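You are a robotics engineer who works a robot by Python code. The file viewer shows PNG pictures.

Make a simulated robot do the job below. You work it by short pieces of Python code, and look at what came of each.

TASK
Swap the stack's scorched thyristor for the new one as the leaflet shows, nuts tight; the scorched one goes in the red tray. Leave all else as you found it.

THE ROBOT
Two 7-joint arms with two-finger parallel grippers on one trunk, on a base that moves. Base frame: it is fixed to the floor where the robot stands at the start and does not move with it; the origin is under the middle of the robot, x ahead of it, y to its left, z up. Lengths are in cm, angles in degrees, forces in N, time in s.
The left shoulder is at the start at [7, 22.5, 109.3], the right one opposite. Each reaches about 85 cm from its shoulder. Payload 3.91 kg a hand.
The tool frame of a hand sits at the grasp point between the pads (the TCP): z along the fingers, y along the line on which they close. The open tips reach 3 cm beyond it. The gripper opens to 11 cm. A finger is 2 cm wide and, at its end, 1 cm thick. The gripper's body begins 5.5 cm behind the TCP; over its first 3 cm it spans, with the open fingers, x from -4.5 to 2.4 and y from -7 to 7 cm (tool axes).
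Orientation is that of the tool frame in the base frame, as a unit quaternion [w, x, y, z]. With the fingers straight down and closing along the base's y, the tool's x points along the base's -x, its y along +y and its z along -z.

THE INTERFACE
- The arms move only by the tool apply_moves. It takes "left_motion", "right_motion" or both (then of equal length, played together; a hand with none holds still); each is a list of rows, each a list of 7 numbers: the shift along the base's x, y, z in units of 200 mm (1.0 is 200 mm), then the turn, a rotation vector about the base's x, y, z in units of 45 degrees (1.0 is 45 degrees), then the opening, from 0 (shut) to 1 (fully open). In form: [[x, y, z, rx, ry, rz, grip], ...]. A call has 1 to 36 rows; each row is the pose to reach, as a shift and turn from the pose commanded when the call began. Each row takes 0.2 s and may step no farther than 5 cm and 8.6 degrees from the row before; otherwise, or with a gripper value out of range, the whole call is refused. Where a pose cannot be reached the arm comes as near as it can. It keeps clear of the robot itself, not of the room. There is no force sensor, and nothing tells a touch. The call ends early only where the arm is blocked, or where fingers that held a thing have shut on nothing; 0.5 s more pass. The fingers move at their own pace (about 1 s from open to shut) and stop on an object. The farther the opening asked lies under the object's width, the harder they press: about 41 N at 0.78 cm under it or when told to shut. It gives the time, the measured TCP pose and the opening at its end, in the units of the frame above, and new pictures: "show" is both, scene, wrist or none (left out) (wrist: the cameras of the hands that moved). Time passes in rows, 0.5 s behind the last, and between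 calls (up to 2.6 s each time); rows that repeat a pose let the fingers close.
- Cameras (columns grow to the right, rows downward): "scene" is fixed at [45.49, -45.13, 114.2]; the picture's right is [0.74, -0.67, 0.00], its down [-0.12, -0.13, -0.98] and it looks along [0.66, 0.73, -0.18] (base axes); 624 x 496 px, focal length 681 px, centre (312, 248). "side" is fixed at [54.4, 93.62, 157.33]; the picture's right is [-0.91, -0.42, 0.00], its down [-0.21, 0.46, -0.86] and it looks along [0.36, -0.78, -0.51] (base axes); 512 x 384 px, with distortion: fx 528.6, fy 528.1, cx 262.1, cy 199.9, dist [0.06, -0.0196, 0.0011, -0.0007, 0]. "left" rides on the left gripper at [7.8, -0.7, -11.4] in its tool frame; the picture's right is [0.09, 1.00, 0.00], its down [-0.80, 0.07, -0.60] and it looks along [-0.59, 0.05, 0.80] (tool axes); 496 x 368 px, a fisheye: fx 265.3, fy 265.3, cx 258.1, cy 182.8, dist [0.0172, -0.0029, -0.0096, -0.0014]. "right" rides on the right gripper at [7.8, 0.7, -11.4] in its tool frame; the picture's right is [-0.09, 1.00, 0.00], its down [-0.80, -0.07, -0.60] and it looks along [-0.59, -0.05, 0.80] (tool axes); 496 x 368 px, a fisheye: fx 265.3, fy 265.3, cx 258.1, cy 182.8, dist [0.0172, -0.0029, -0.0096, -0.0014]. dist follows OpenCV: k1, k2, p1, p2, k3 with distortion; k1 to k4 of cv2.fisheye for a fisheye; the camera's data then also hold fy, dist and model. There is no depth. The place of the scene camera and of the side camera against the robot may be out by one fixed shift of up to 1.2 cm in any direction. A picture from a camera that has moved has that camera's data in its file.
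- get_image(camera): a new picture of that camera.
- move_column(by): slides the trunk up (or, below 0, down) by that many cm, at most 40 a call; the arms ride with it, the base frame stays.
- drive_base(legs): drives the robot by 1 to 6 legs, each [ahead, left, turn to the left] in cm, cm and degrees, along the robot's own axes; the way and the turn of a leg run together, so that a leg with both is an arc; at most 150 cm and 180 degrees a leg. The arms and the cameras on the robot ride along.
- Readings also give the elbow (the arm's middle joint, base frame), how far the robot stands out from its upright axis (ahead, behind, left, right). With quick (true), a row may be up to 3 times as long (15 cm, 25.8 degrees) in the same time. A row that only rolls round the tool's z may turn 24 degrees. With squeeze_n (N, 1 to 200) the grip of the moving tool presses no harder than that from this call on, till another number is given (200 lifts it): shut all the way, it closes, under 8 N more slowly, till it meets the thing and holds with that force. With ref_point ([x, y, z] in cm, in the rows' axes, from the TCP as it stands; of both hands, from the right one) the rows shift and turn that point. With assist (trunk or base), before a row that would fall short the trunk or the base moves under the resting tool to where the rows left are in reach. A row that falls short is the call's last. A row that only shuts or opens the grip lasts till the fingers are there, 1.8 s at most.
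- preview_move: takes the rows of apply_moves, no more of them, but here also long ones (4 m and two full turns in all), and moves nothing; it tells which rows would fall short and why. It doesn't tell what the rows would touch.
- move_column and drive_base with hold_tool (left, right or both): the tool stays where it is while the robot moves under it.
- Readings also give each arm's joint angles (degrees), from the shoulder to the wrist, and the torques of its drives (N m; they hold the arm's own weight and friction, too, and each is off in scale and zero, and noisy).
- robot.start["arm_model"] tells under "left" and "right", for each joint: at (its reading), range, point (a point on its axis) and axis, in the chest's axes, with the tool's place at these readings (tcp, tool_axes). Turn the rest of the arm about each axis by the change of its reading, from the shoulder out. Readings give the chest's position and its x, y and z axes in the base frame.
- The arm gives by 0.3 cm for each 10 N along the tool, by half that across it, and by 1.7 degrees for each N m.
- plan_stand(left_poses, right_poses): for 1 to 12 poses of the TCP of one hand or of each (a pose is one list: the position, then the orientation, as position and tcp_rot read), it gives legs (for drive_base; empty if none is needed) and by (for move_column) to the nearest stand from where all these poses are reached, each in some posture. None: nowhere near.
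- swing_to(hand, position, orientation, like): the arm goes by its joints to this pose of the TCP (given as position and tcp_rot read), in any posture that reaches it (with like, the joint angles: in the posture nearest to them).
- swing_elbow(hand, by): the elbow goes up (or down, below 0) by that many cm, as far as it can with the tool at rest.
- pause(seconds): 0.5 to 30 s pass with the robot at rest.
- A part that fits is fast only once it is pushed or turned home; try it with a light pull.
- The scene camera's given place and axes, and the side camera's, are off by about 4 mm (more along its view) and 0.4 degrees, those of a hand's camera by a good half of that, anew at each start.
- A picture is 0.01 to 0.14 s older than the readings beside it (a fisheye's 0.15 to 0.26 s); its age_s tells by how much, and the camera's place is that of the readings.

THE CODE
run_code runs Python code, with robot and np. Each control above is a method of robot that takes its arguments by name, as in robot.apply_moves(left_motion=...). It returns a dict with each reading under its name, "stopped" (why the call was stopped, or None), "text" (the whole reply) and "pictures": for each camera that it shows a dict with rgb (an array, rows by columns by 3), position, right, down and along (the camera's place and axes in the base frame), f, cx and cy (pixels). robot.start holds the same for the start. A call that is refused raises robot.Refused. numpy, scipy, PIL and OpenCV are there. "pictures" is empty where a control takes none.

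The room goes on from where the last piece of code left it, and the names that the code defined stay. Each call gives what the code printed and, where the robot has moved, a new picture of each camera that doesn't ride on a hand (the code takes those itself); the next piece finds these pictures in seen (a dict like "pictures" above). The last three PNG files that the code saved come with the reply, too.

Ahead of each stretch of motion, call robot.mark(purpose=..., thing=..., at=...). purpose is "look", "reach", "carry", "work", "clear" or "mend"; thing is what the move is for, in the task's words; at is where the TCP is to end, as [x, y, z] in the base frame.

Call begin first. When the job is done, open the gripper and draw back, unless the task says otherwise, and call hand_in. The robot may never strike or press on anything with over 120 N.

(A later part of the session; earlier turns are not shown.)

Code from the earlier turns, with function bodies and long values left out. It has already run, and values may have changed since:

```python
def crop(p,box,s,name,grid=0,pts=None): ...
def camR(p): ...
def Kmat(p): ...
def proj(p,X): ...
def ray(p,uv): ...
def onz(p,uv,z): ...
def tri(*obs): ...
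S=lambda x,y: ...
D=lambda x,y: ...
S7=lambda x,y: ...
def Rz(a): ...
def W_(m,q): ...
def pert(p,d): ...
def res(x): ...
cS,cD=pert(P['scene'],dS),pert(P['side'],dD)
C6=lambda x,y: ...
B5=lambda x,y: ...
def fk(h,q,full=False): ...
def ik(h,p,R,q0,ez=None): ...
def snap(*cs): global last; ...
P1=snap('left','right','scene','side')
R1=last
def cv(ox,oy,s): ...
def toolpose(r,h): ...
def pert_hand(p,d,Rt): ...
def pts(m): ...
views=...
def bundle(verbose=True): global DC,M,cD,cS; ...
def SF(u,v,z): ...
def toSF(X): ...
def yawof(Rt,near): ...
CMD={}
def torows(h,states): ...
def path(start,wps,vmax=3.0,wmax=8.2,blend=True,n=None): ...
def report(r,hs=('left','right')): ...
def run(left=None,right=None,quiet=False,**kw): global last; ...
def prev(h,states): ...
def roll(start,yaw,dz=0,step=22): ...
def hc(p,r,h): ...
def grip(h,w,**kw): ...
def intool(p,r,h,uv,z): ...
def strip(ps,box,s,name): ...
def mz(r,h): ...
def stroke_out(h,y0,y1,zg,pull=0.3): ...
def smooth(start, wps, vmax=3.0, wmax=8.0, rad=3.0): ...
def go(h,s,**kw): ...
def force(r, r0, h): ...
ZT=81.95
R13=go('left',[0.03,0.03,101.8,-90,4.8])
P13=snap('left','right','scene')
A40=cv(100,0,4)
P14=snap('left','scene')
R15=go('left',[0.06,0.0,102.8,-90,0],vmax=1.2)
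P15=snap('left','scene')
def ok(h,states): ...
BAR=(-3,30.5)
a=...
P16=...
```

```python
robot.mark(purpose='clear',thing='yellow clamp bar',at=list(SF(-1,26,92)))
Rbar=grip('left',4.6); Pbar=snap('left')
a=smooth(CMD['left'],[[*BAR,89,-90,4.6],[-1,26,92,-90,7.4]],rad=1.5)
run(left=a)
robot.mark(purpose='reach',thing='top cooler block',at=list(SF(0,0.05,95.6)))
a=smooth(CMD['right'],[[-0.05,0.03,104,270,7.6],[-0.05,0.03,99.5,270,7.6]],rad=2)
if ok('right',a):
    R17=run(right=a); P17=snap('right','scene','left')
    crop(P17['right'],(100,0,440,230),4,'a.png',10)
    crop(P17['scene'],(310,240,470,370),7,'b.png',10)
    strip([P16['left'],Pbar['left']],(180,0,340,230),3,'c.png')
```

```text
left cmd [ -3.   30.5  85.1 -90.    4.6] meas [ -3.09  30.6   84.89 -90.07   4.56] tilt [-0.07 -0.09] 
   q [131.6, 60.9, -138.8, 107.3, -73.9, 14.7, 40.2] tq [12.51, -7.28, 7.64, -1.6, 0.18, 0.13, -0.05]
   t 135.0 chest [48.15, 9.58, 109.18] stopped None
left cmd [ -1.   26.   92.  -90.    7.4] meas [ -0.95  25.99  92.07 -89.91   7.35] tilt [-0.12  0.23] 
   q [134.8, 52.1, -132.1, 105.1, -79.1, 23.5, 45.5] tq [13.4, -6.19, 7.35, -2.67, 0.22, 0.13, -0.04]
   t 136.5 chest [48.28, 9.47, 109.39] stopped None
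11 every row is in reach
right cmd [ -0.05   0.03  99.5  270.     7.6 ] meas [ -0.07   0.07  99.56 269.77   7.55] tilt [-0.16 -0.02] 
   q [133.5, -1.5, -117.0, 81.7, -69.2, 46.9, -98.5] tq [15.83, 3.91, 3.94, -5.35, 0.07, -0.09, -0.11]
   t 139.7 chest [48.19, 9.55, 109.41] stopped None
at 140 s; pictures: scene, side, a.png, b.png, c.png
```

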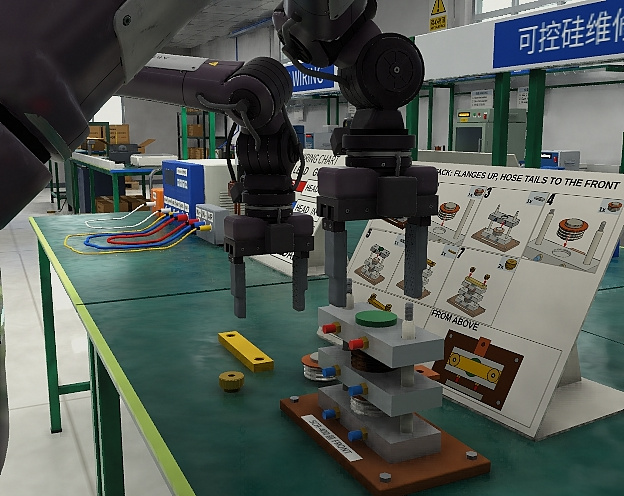

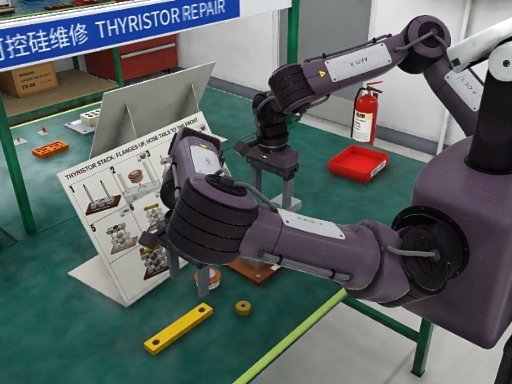

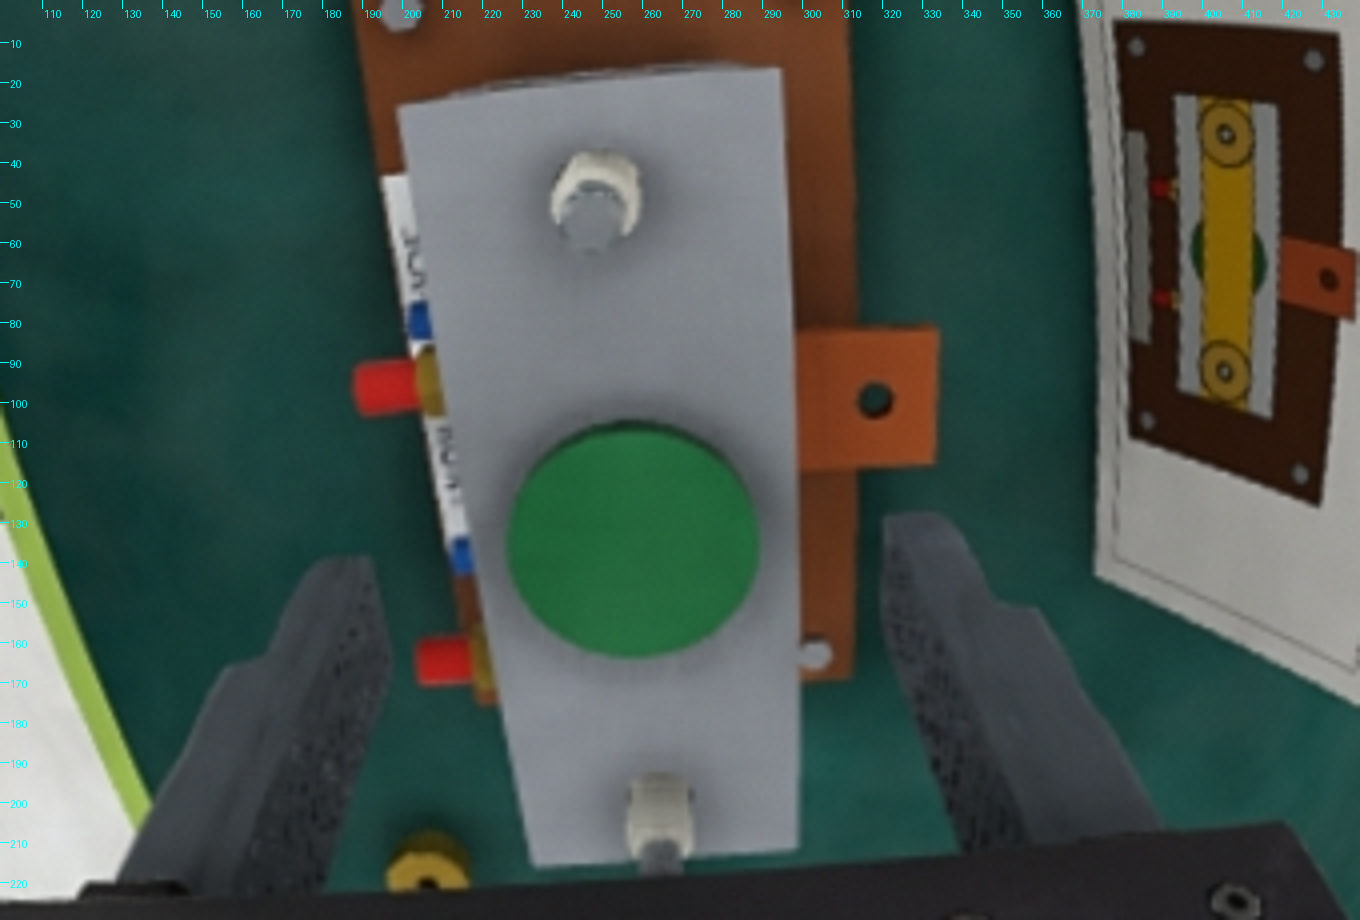

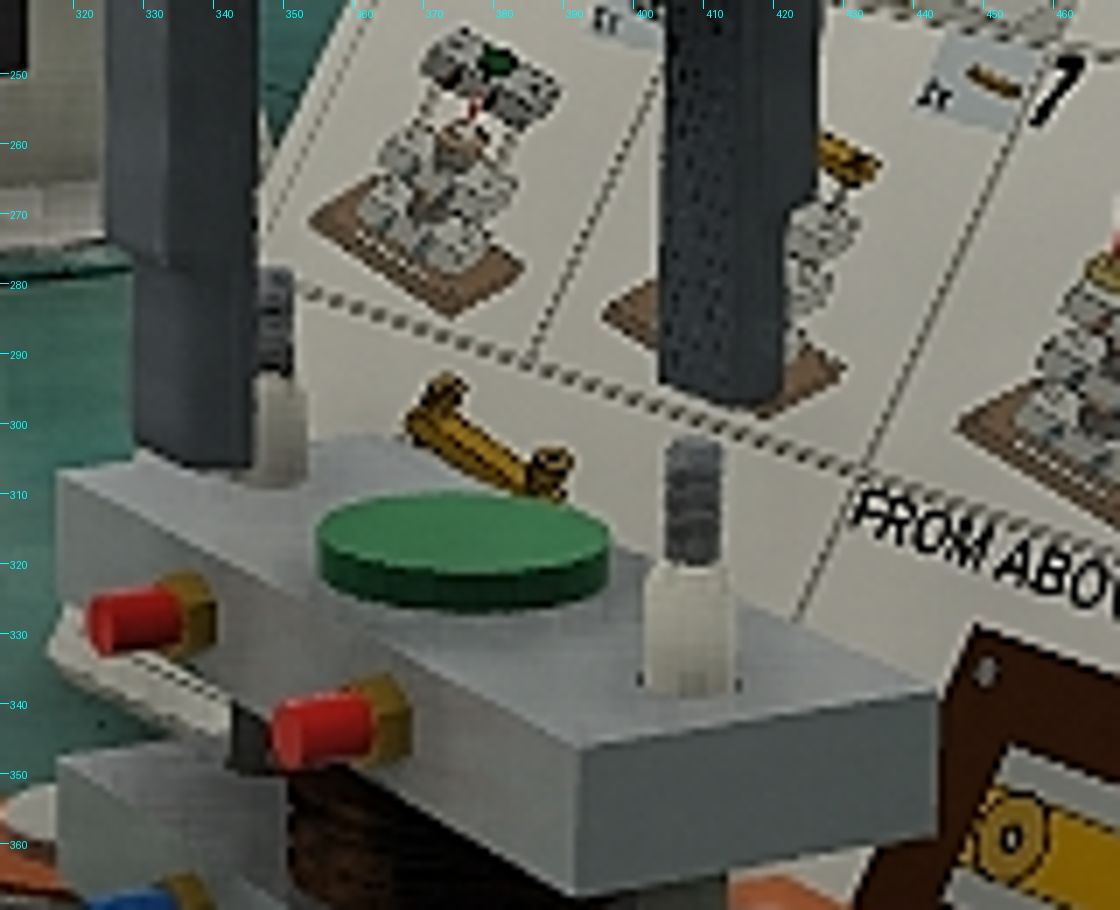

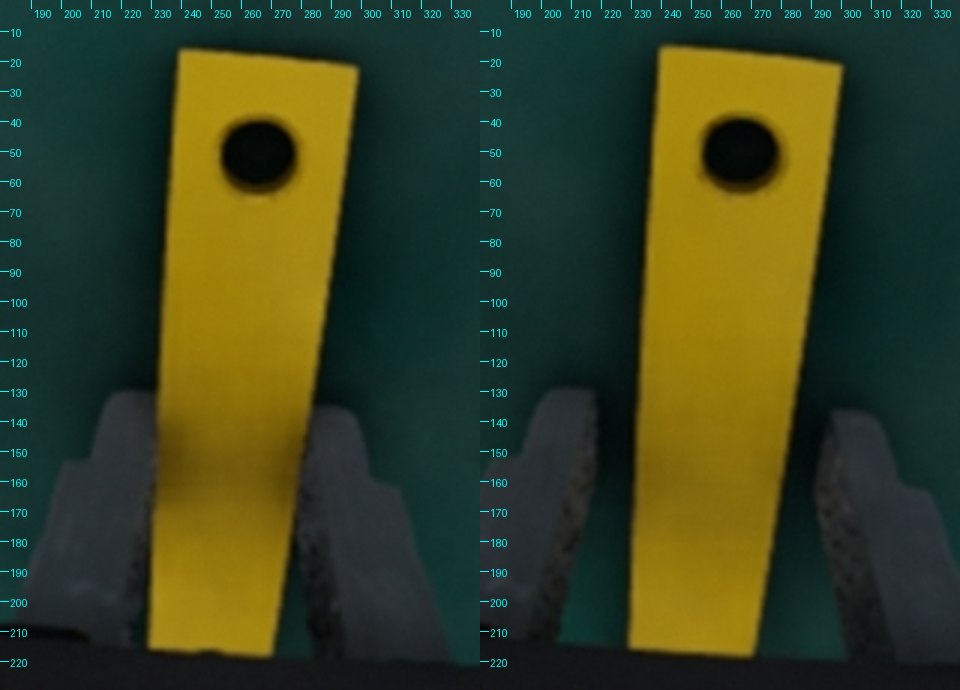

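```python
cs=np.array([intool(P17['right'],R17,'right',A40(*uv),94.43) for uv in[(398,107),(781,68),(531,866),(799,848)]]); print(cs,cs.mean(0))
views.append(('right',P17['right'],R17,{'topFLt':A40(398,107),'topBLt':A40(781,68),'topFRt':A40(531,866),'topBRt':A40(799,848),'boltBR':A40(814,654),'plBR':A40(852,679)},[('right',1,-1,A40(370,558)),('right',-1,-1,A40(394,652)),('right',1,1,A40(884,517)),('right',-1,1,A40(881,608))]))
go('right',[-0.03,0.03,95.65,270.2,7.2])
R18=grip('right',0,squeeze_n=50); P18=snap('right','scene')
robot.mark(purpose='carry',thing='top cooler block',at=list(SF(1,-27,85.2)))
R19=go('right',[-0.03,0.03,102.5,270.2,0],vmax=1.2); P19=snap('right','scene')
strip([P18['right'],P19['right']],(160,0,350,230),4,'a.png')
strip([P18['scene'],P19['scene']],(305,210,465,390),5,'b.png')
```

```text
[[ 7.3  -2.86  5.13]
 [ 7.33  2.72  5.12]
 [-7.62 -2.87  5.14]
 [-7.6   2.8   5.13]] [-0.15 -0.05  5.13]
right cmd [ -0.03   0.03  95.65 270.2    7.2 ] meas [ -0.01   0.09  95.59 269.93   7.26] tilt [-0.3  -0.21] 
   q [129.3, -0.9, -117.3, 84.0, -66.6, 41.9, -95.9] tq [16.28, 2.73, 4.38, -5.36, 0.06, -0.07, -0.08]
   t 141.2 chest [48.19, 9.55, 109.41] stopped None
right cmd [ -0.03   0.03  95.65 270.2    0.  ] meas [  0.02   0.08  95.55 270.25   5.56] tilt [-0.16 -0.02] 
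   q [129.2, -0.7, -117.3, 84.3, -66.4, 41.7, -96.1] tq [16.09, 3.4, 4.59, -4.66, -0.04, 0.19, -0.1]
   t 142.7 chest [48.22, 9.55, 109.41] stopped None
right cmd [ -0.03   0.03 102.5  270.2    0.  ] meas [  0.     0.09 102.52 270.25   5.56] tilt [-0.3  -0.21] 
   q [136.8, -2.6, -117.4, 78.9, -71.6, 51.4, -101.9] tq [16.73, 4.87, 3.98, -6.68, -0.01, -0.03, -0.1]
   t 144.6 chest [48.22, 9.55, 109.41] stopped None
at 145 s; pictures: scene, side, a.png, b.png
```

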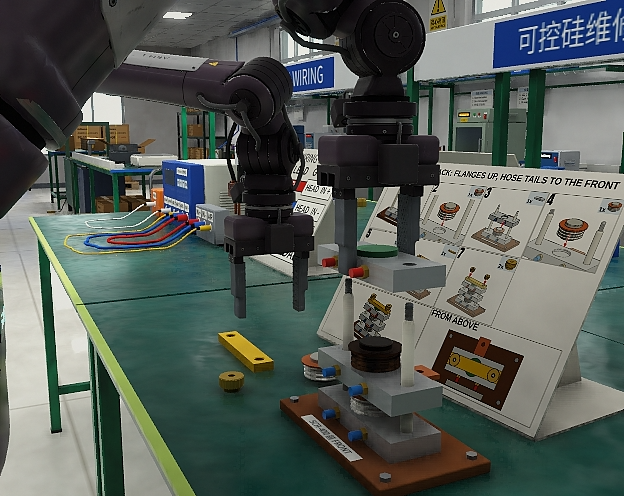

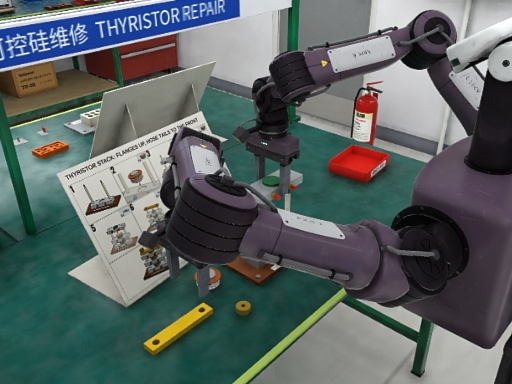

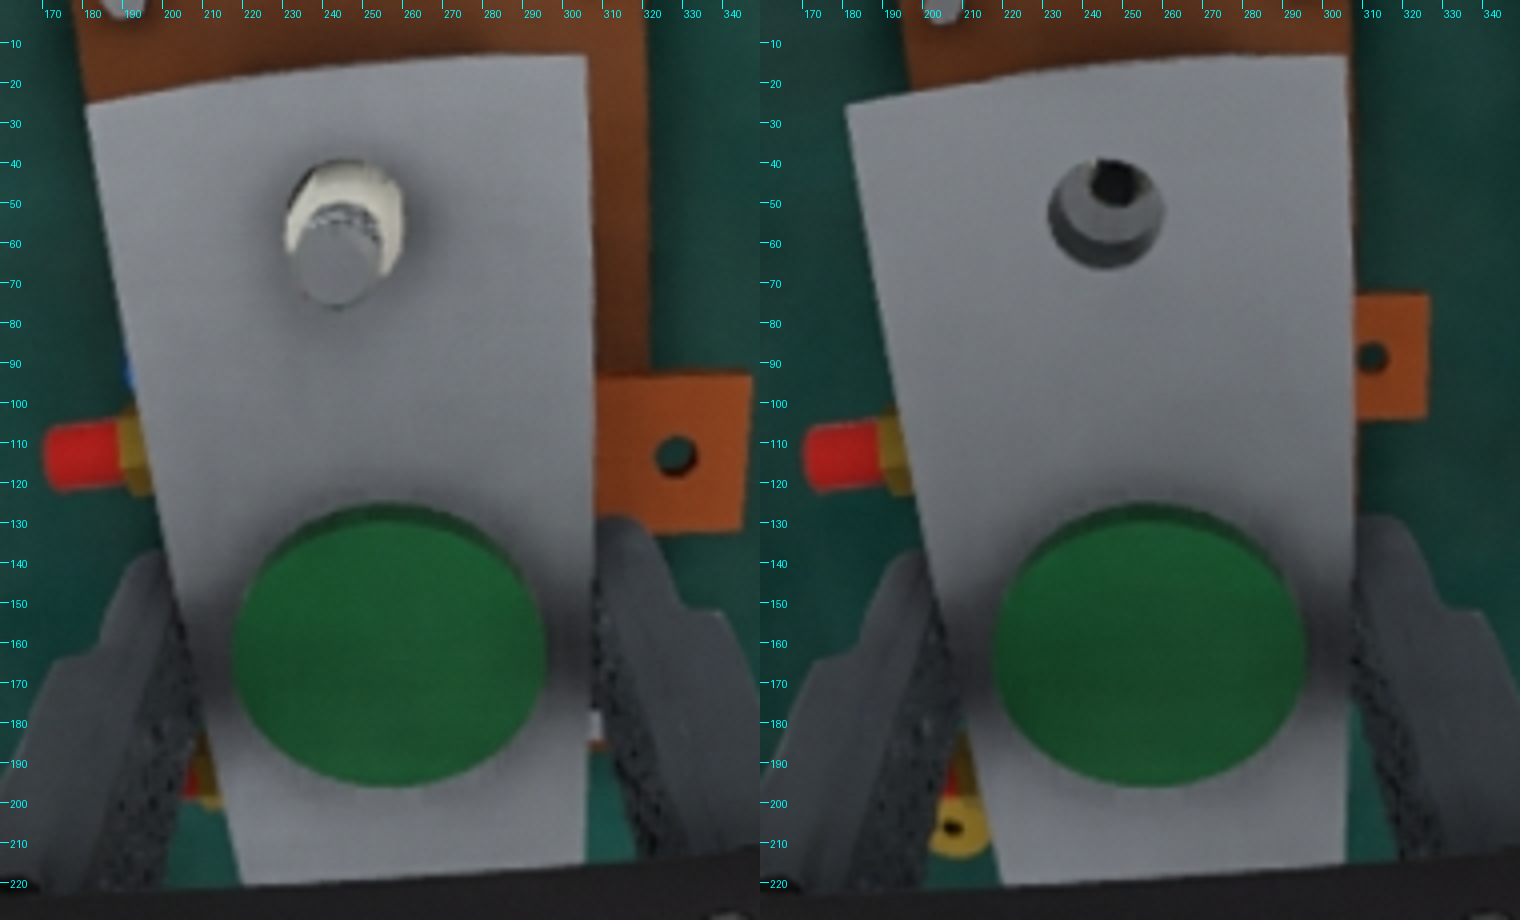

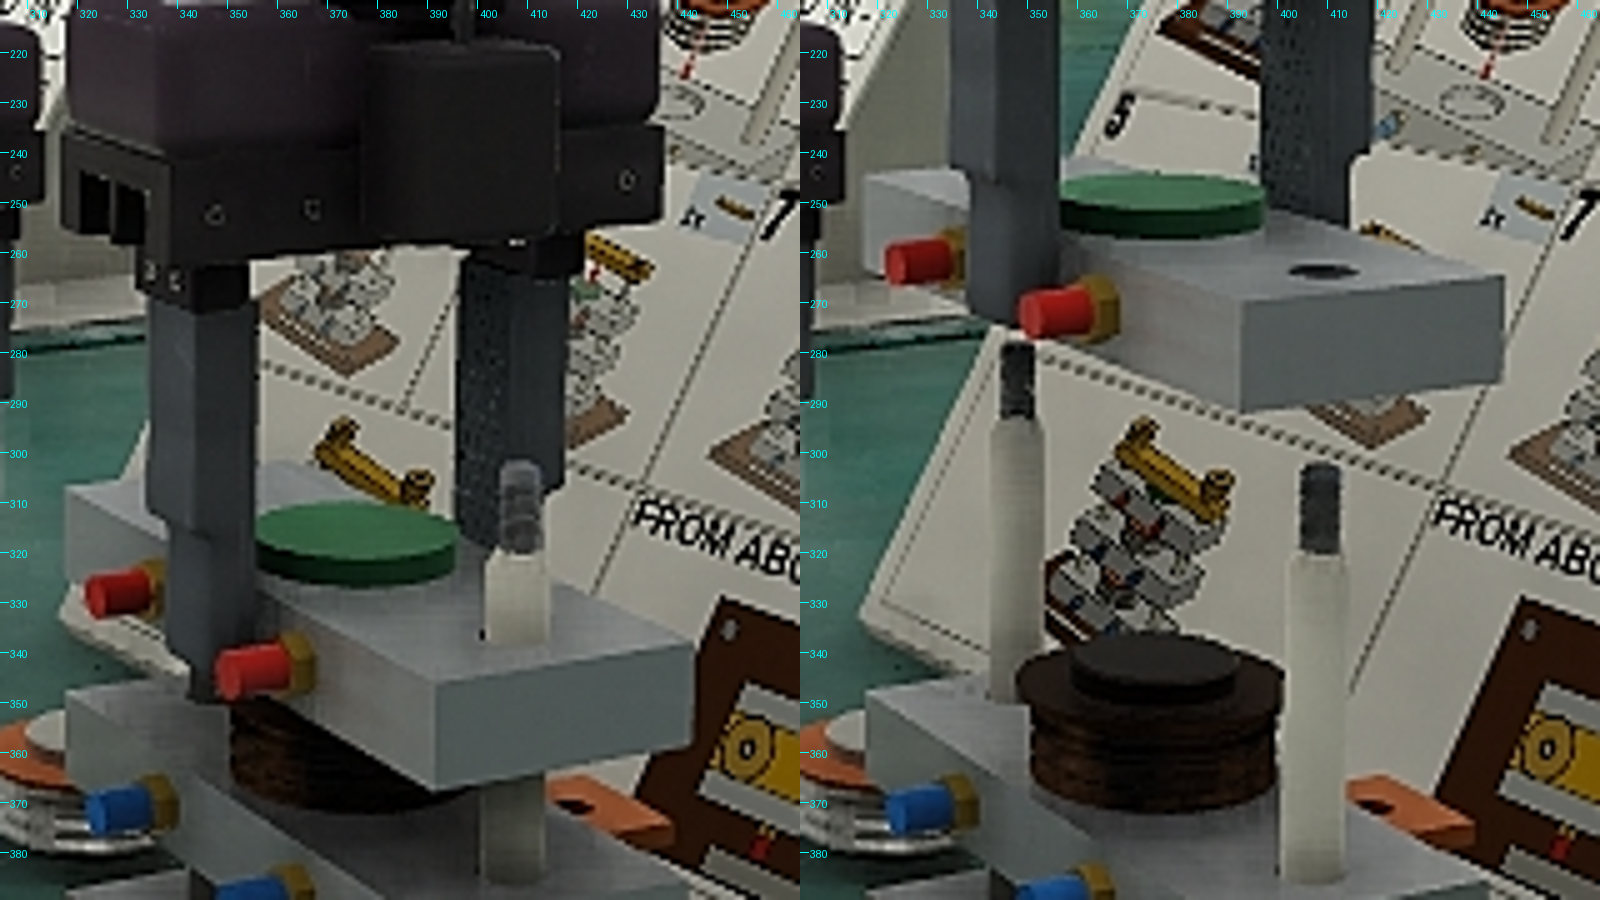

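```python
BLK=(2,-26)
a=smooth(CMD['right'],[[1,-18,102.3,270.2,0],[*BLK,92,270.2,0],[*BLK,85.8,270.2,0]],rad=4)+[np.array([*BLK,85.35,270.2,0]),np.array([*BLK,85.07,270.2,0])]
if ok('right',a):
    R20=run(right=a); P20=snap('right','side')
    crop(P20['right'],(100,0,440,230),3,'a.png',10)
```

```text
17 every row is in reach
right cmd [  2.   -26.    85.07 270.2    0.  ] meas [  1.89 -26.    85.24 270.25   5.56] tilt [-0.16 -0.02] 
   q [121.1, 38.0, -128.6, 100.5, -67.7, 20.3, -122.0] tq [15.4, -2.61, 5.61, -2.41, 0.2, 0.12, -0.17]
   t 148.4 chest [48.29, 9.49, 109.37] stopped None
at 148 s; pictures: scene, side, a.png
```

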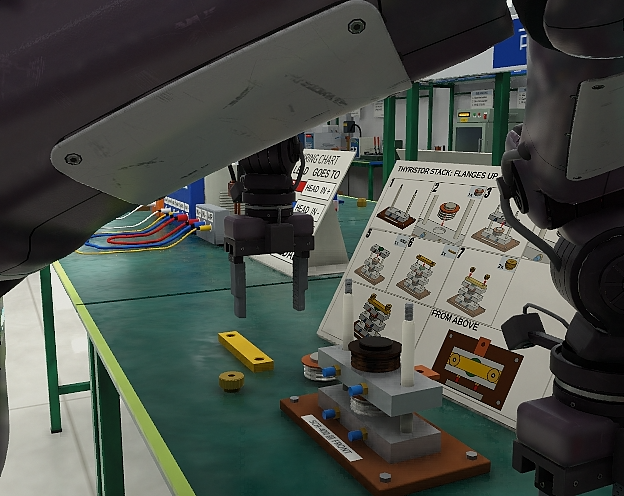

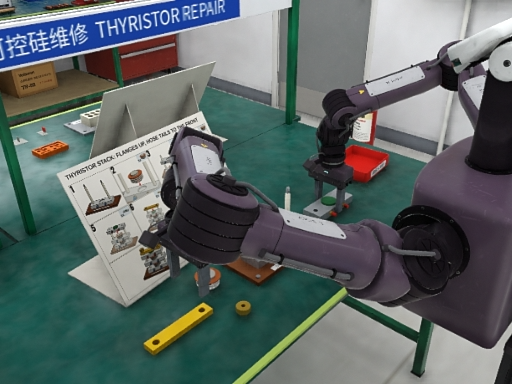

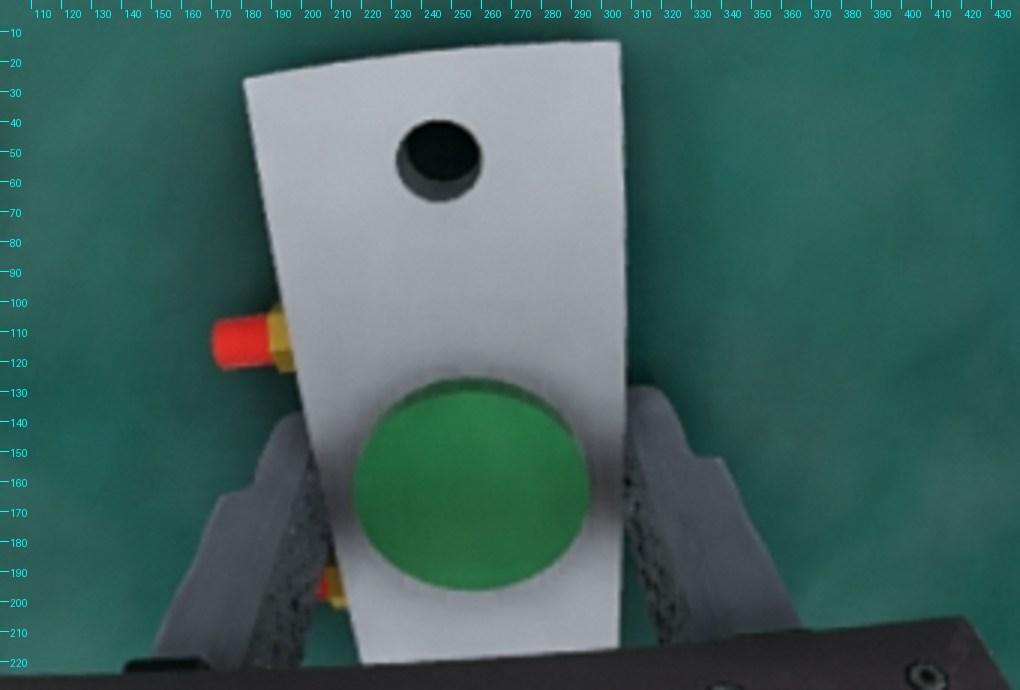

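```python
robot.mark(purpose='clear',thing='top cooler block',at=list(SF(*BLK,90)))
Rblk=grip('right',7.2); Pblk=snap('right')
robot.mark(purpose='reach',thing='scorched thyristor',at=list(SF(0,0.05,93.5)))
a=smooth(CMD['right'],[[*BLK,92,270.2,7.2],[0.5,-14,102.5,270,7.2],[0,0.03,102.5,270,7.2],[0,0.03,97.5,270,7.2]],rad=3)
if ok('right',a):
    R21=run(right=a); P21=snap('right','scene')
    crop(P21['right'],(100,0,440,230),4,'a.png',10)
    crop(P21['scene'],(310,260,470,390),7,'b.png',10)
    strip([P20['right'],Pblk['right']],(160,0,350,230),3,'c.png')
```

```text
right cmd [  2.   -26.    85.07 270.2    7.2 ] meas [  1.89 -25.84  85.05 270.25   7.18] tilt [-0.32 -0.05] 
   q [120.9, 38.0, -128.6, 100.5, -67.6, 20.3, -121.9] tq [15.9, -3.58, 6.1, -2.45, 0.0, 0.01, -0.06]
   t 149.8 chest [48.32, 9.5, 109.35] stopped None
16 every row is in reach
right cmd [  0.     0.03  97.5  270.     7.2 ] meas [  0.03   0.12  97.58 270.25   7.18] tilt [-0.32 -0.05] 
   q [131.0, -1.1, -116.6, 82.5, -68.6, 44.2, -98.0] tq [15.98, 3.82, 4.05, -4.94, 0.04, -0.04, -0.13]
   t 154.0 chest [48.38, 9.61, 109.26] stopped None
at 154 s; pictures: scene, side, a.png, b.png, c.png
```

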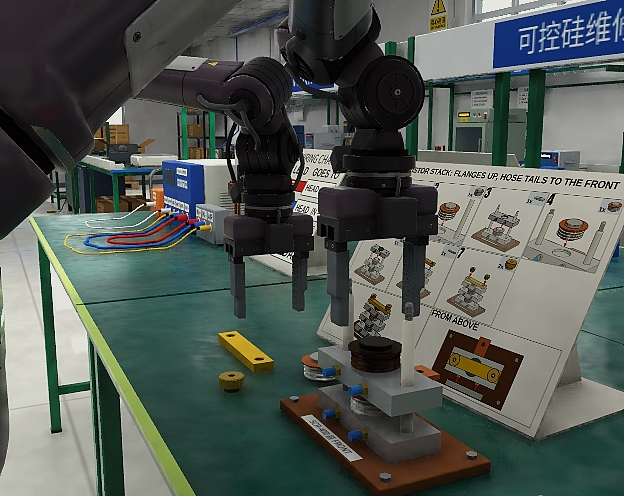

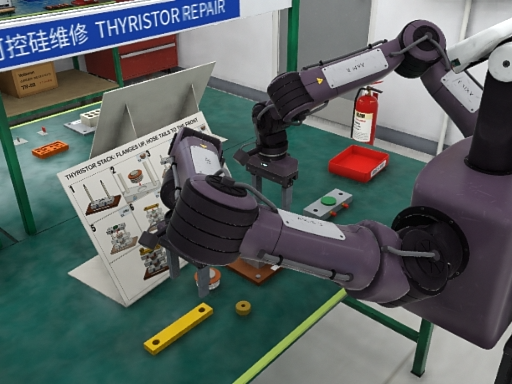

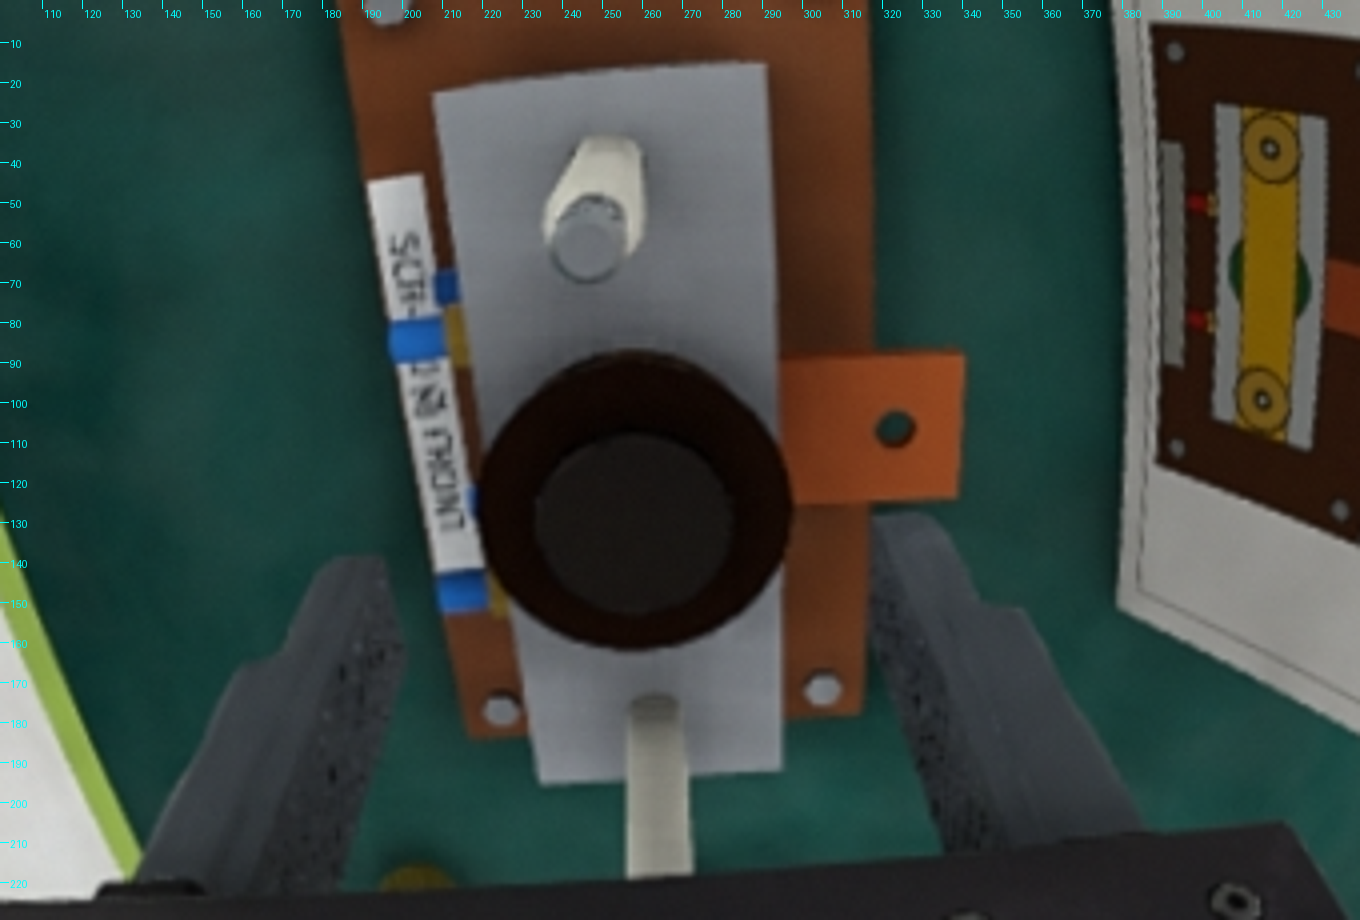

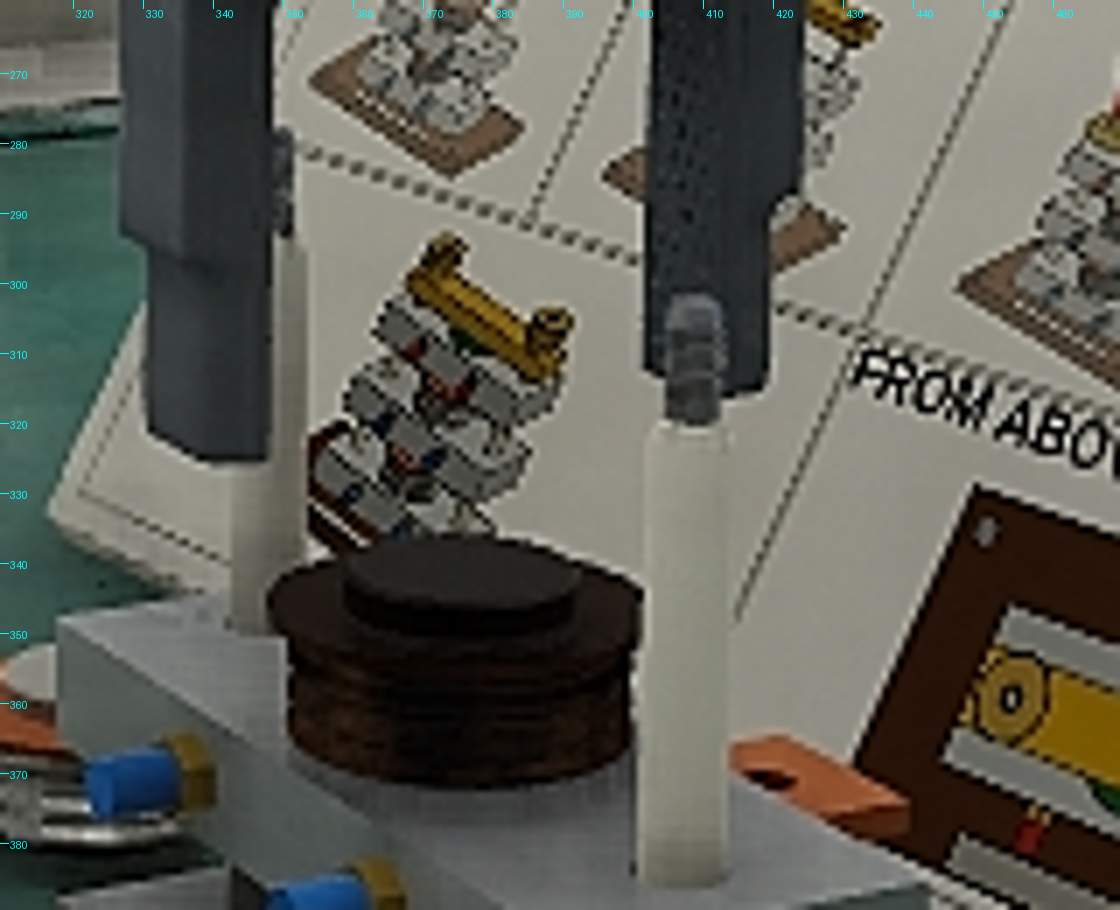

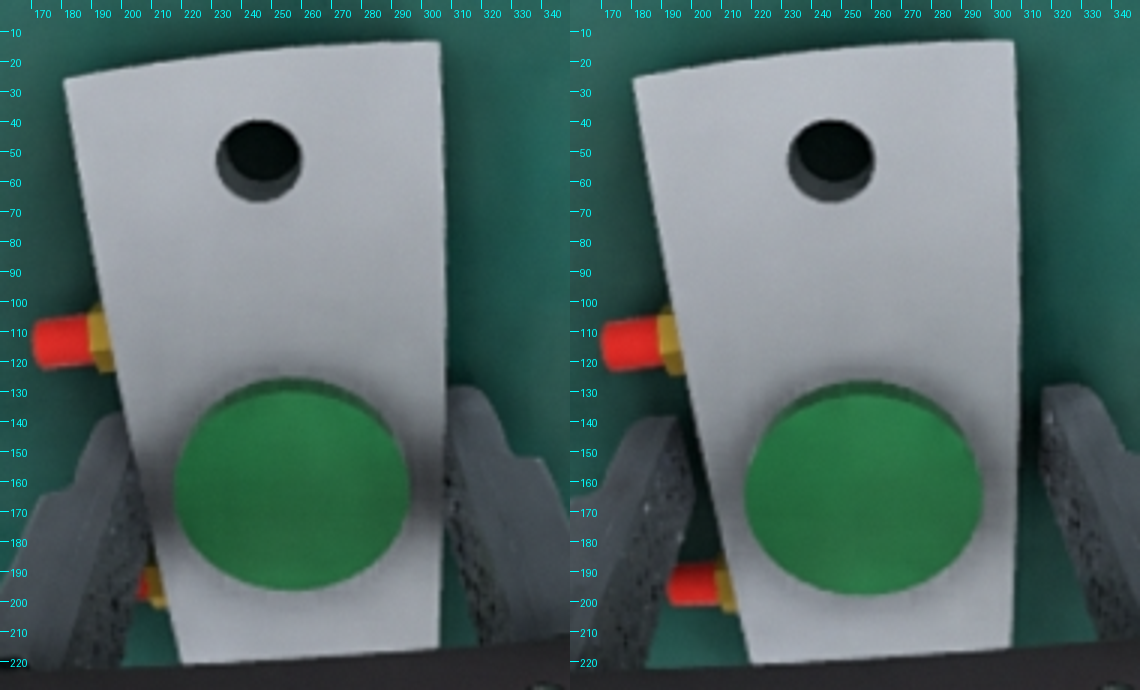

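```python
print(intool(P21['right'],R21,'right',A40(635,524),92.42))
views.append(('right',P21['right'],R21,{'midFLt':A40(433,94),'midBLt':A40(766,64),'midFRt':A40(538,785),'midBRt':A40(783,770),'boltBR':A40(823,690),'boltFR':A40(502,712),'plBR':A40(862,715),'plFR':A40(468,739)},[]))
bundle()
tray=np.array([toSF(onz(cD,C6(*uv),ZT+3.5)) for uv in[(110,190),(342,257),(477,147),(255,88)]]); print(tray,tray.mean(0))
print([toSF(onz(hc(P1['right'],R1,'right'),((x-992)/2,y/2),ZT+3.5)) for x,y in[(1083,340),(1215,287),(1145,438)]])
go('right',[0,0.03,93.4,270,6.8])
R22=grip('right',0,squeeze_n=35); P22=snap('right','scene')
robot.mark(purpose='carry',thing='scorched thyristor',at=list(SF(*tray.mean(0)[:2],86.3)))
R23=go('right',[0,0.03,103.2,270,0],vmax=2); P23=snap('right','scene')
strip([P22['right'],P23['right']],(160,0,350,230),4,'a.png')
strip([P22['scene'],P23['scene']],(305,210,465,390),5,'b.png')
```

```text
[ 0.11 -0.11  5.16]
scene 0.2823266561938006 [ 1.7  0.3  0.8  0.6  0.3 -0.1  1.9 -0.1  0.6 -0.1  0.9  0.2]
side 0.24966088992454621 []
left 0.32320643810352645 [-0.8  1.5 -1.1  0.5 -2.1  0.1 -2.1  3.2]
right 0.33165524214719294 [ 1.  -1.1  0.6 -1.7 -1.8 -0.9 -2.1 -1.8]
left 0.2600931053462441 [ 3.  -1.4  1.4 -2.4  0.8 -1.5]
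scene  [-0.3  0.5  0.4  1.  -0.3  0.2 -0.9 -0.3 -2.2 -0.7]
right 0.32276022251712866 [-0.6  0.6 -0.5  2.1 -3.5  1.4]
scene  [ 1.2 -0.3  0.8 -0.5  0.  -0.6]
left 0.2939411084879496 []
right 0.3377200132471232 [ 2.1  0.   2.1  2.  -0.1  0.4 -0.4  4.2]
right 0.222737754984095 []
{'x': 94.96, 'y': -0.03, 'yaw': -16.67, 'zp': 83.19, 'hs': 5.8, 'L': 7.51, 'W': 2.8, 't': 2.02, 'pitch': 4.62, 'bL': 7.53, 'bW': 1.41, 'zb1': 96.26, 'zb0': 95.06, 'zn': 98.13, 'pL': 10.96, 'pW': 5.97, 'pt': 1.08, 'bx': 4.71, 'by': 9.72, 'bz': 0.43, 'fw': 0.92, 'tz': 2.86}
{'scene': array([ 0.18,  0.5 , -0.63,  0.25, -0.01, -0.47]), 'side': array([-0.21,  0.06, -0.42, -0.17,  0.16,  0.04]), 'left': array([-0.02,  0.04,  0.06, -0.09, -0.01,  0.07]), 'right': array([-0.16,  0.  ,  0.2 , -0.21,  0.01, -0.17])} [-0.01  0.24 -0.47]
sd [0.03 0.03 0.09 0.11]
[[ 14.72 -43.84  85.45]
 [  2.01 -45.34  85.45]
 [  3.45 -60.69  85.45]
 [ 16.13 -59.27  85.45]] [  9.08 -52.28  85.45]
[array([  3.81, -60.05,  85.45]), array([  0.85, -42.36,  85.45]), array([ 16.28, -59.04,  85.45])]
right cmd [  0.     0.03  93.4  270.     6.8 ] meas [ -0.03   0.17  93.39 269.77   6.84] tilt [-0.32 -0.05] 
   q [126.4, -0.8, -117.4, 84.4, -65.9, 38.9, -95.1] tq [16.64, 2.77, 4.62, -4.51, 0.1, -0.12, -0.06]
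   t 155.1 chest [48.4, 9.6, 109.26] stopped None
right cmd [  0.     0.03  93.4  270.     0.  ] meas [  0.02   0.12  93.42 269.67   5.52] tilt [-0.11  0.23] 
   q [126.4, -0.2, -117.1, 85.1, -65.7, 38.4, -94.8] tq [15.21, 3.22, 3.39, -4.46, -0.16, -0.24, -0.13]
   t 156.2 chest [48.38, 9.63, 109.26] stopped None
right cmd [  0.     0.03 103.2  270.     0.  ] meas [  0.03   0.05 103.16 269.67   5.52] tilt [-0.11  0.23] 
   q [139.5, -3.2, -119.8, 79.3, -68.3, 54.3, -100.0] tq [15.96, 4.46, 3.39, -6.92, 0.12, -0.09, -0.08]
   t 158.1 chest [48.29, 9.57, 109.15] stopped None
at 158 s; pictures: scene, side, a.png, b.png
```

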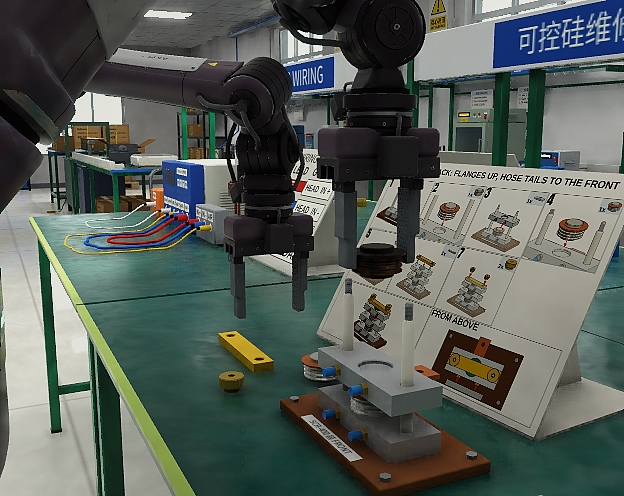

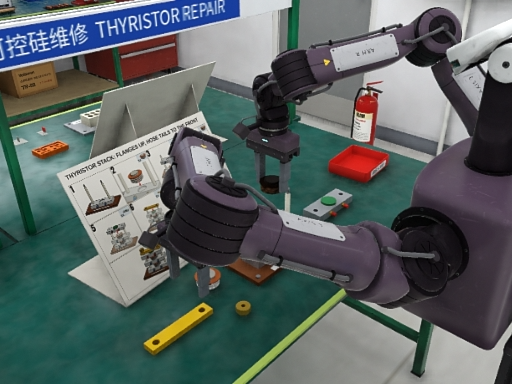

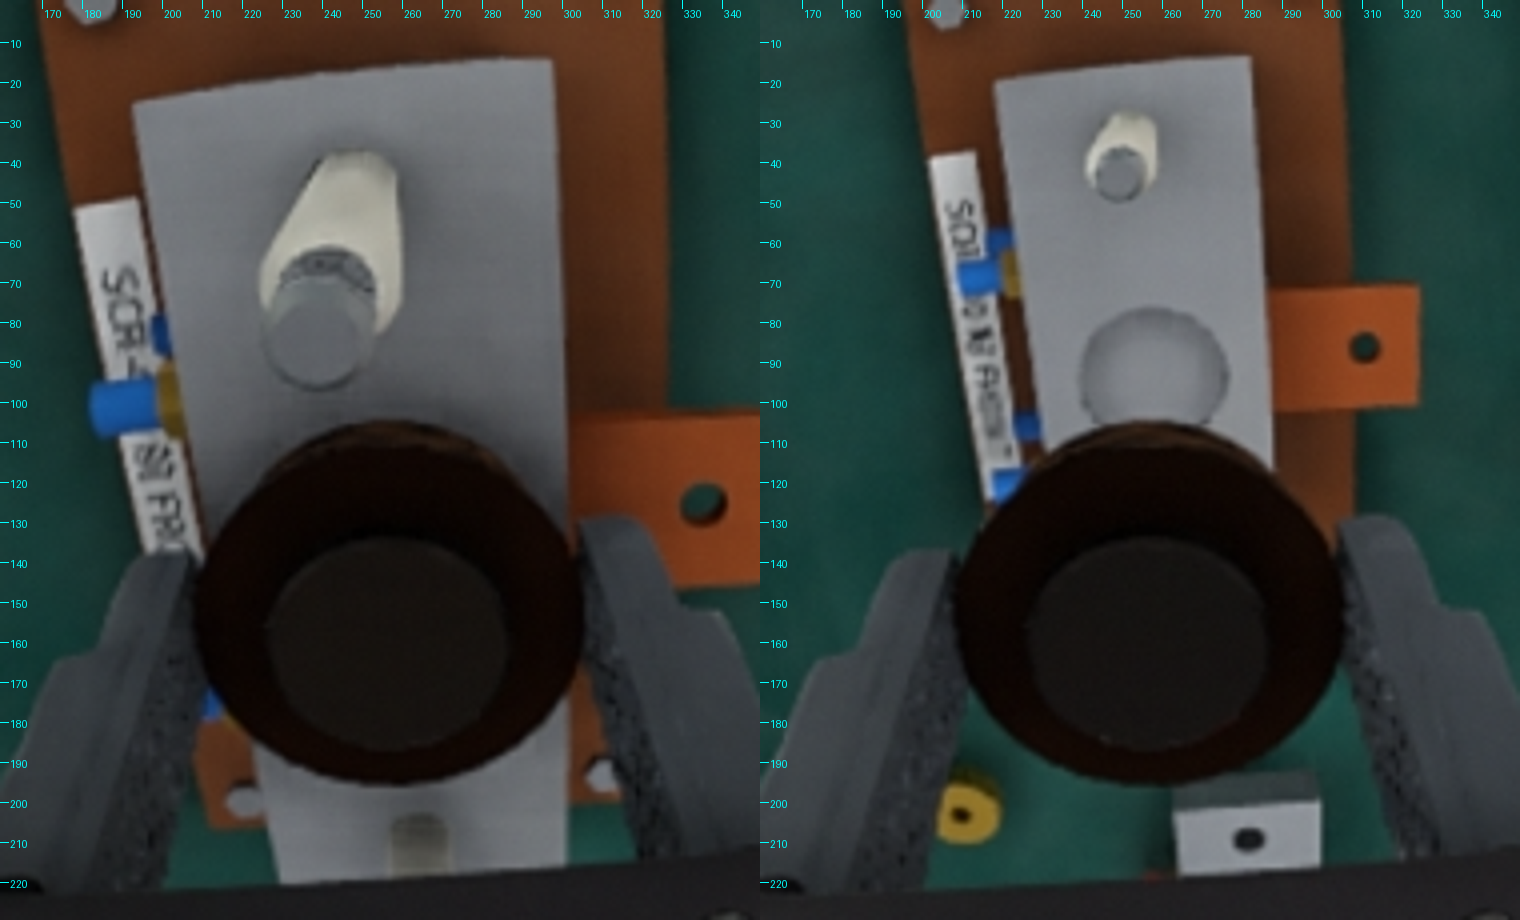

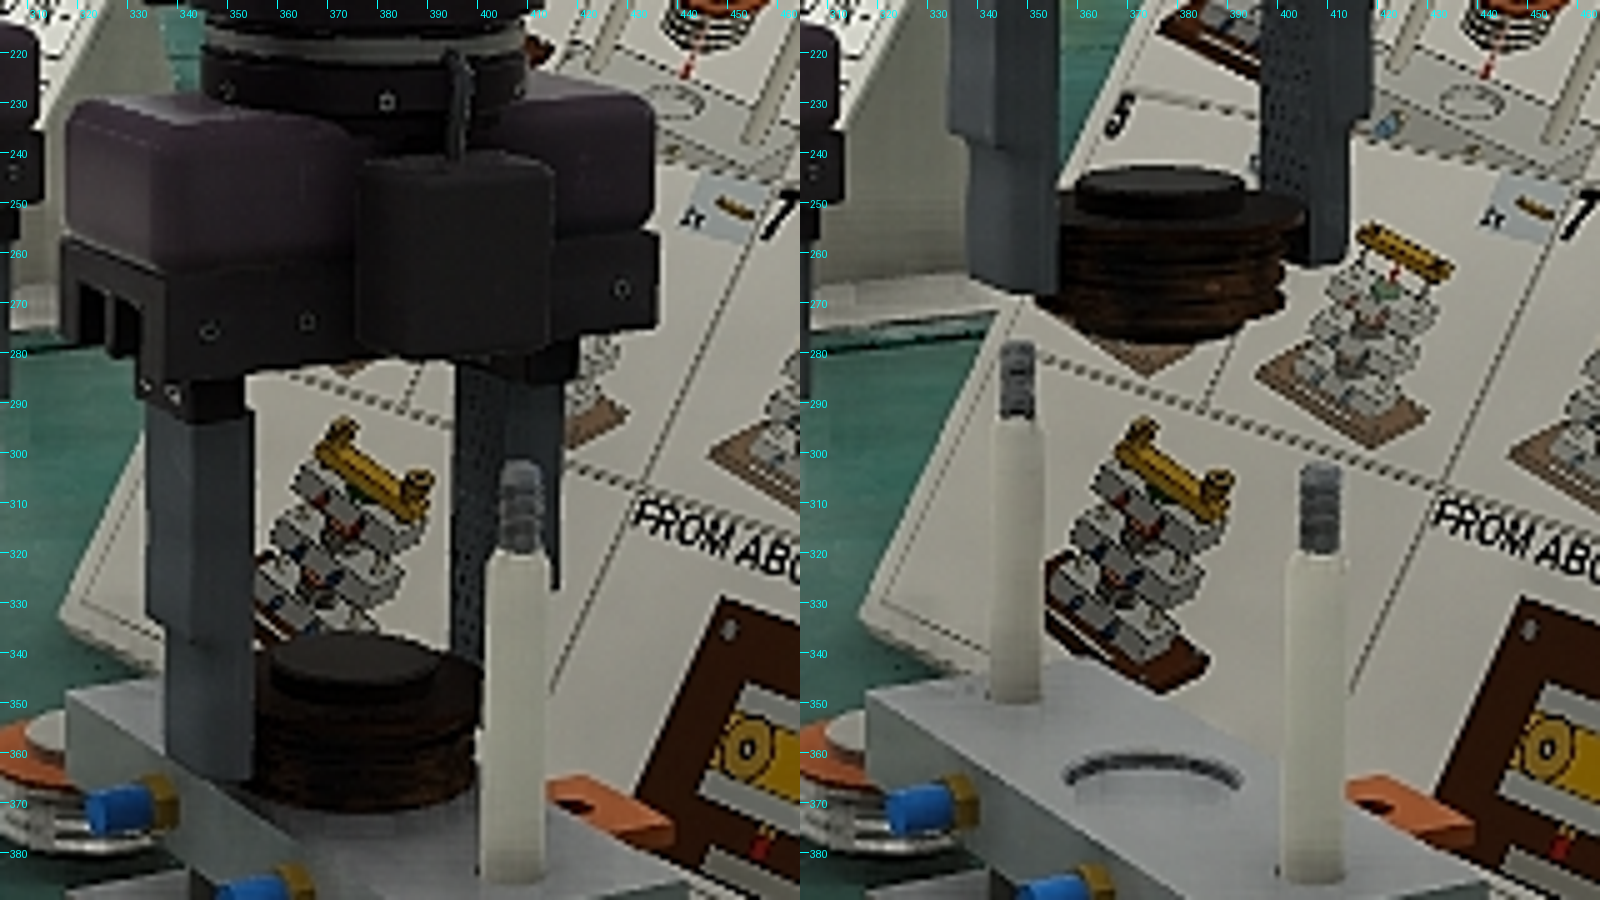

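```python
TR=(8.5,-51.5)
a=smooth(CMD['right'],[[2,-16,103,260,0],[*TR,94,230,0],[*TR,90.5,230,0]],rad=4,vmax=4)
if ok('right',a):
    R24=run(right=a); P24=snap('right','side')
    crop(P24['right'],(80,0,440,240),3,'a.png',20)
    crop(P24['side'],(300,100,420,200),8,'b.png',10)
```

```text
17 every row is in reach
right cmd [  8.5 -51.5  90.5 230.    0. ] meas [  8.39 -51.27  90.59 230.22   5.52] tilt [-0.19  0.29] 
   q [124.0, 41.9, -146.6, 60.3, -74.2, 37.3, -129.1] tq [19.07, -6.72, 4.25, -4.84, -0.02, 0.01, -0.11]
   t 162.5 chest [48.36, 9.45, 109.16] stopped None
at 163 s; pictures: scene, side, a.png, b.png
```

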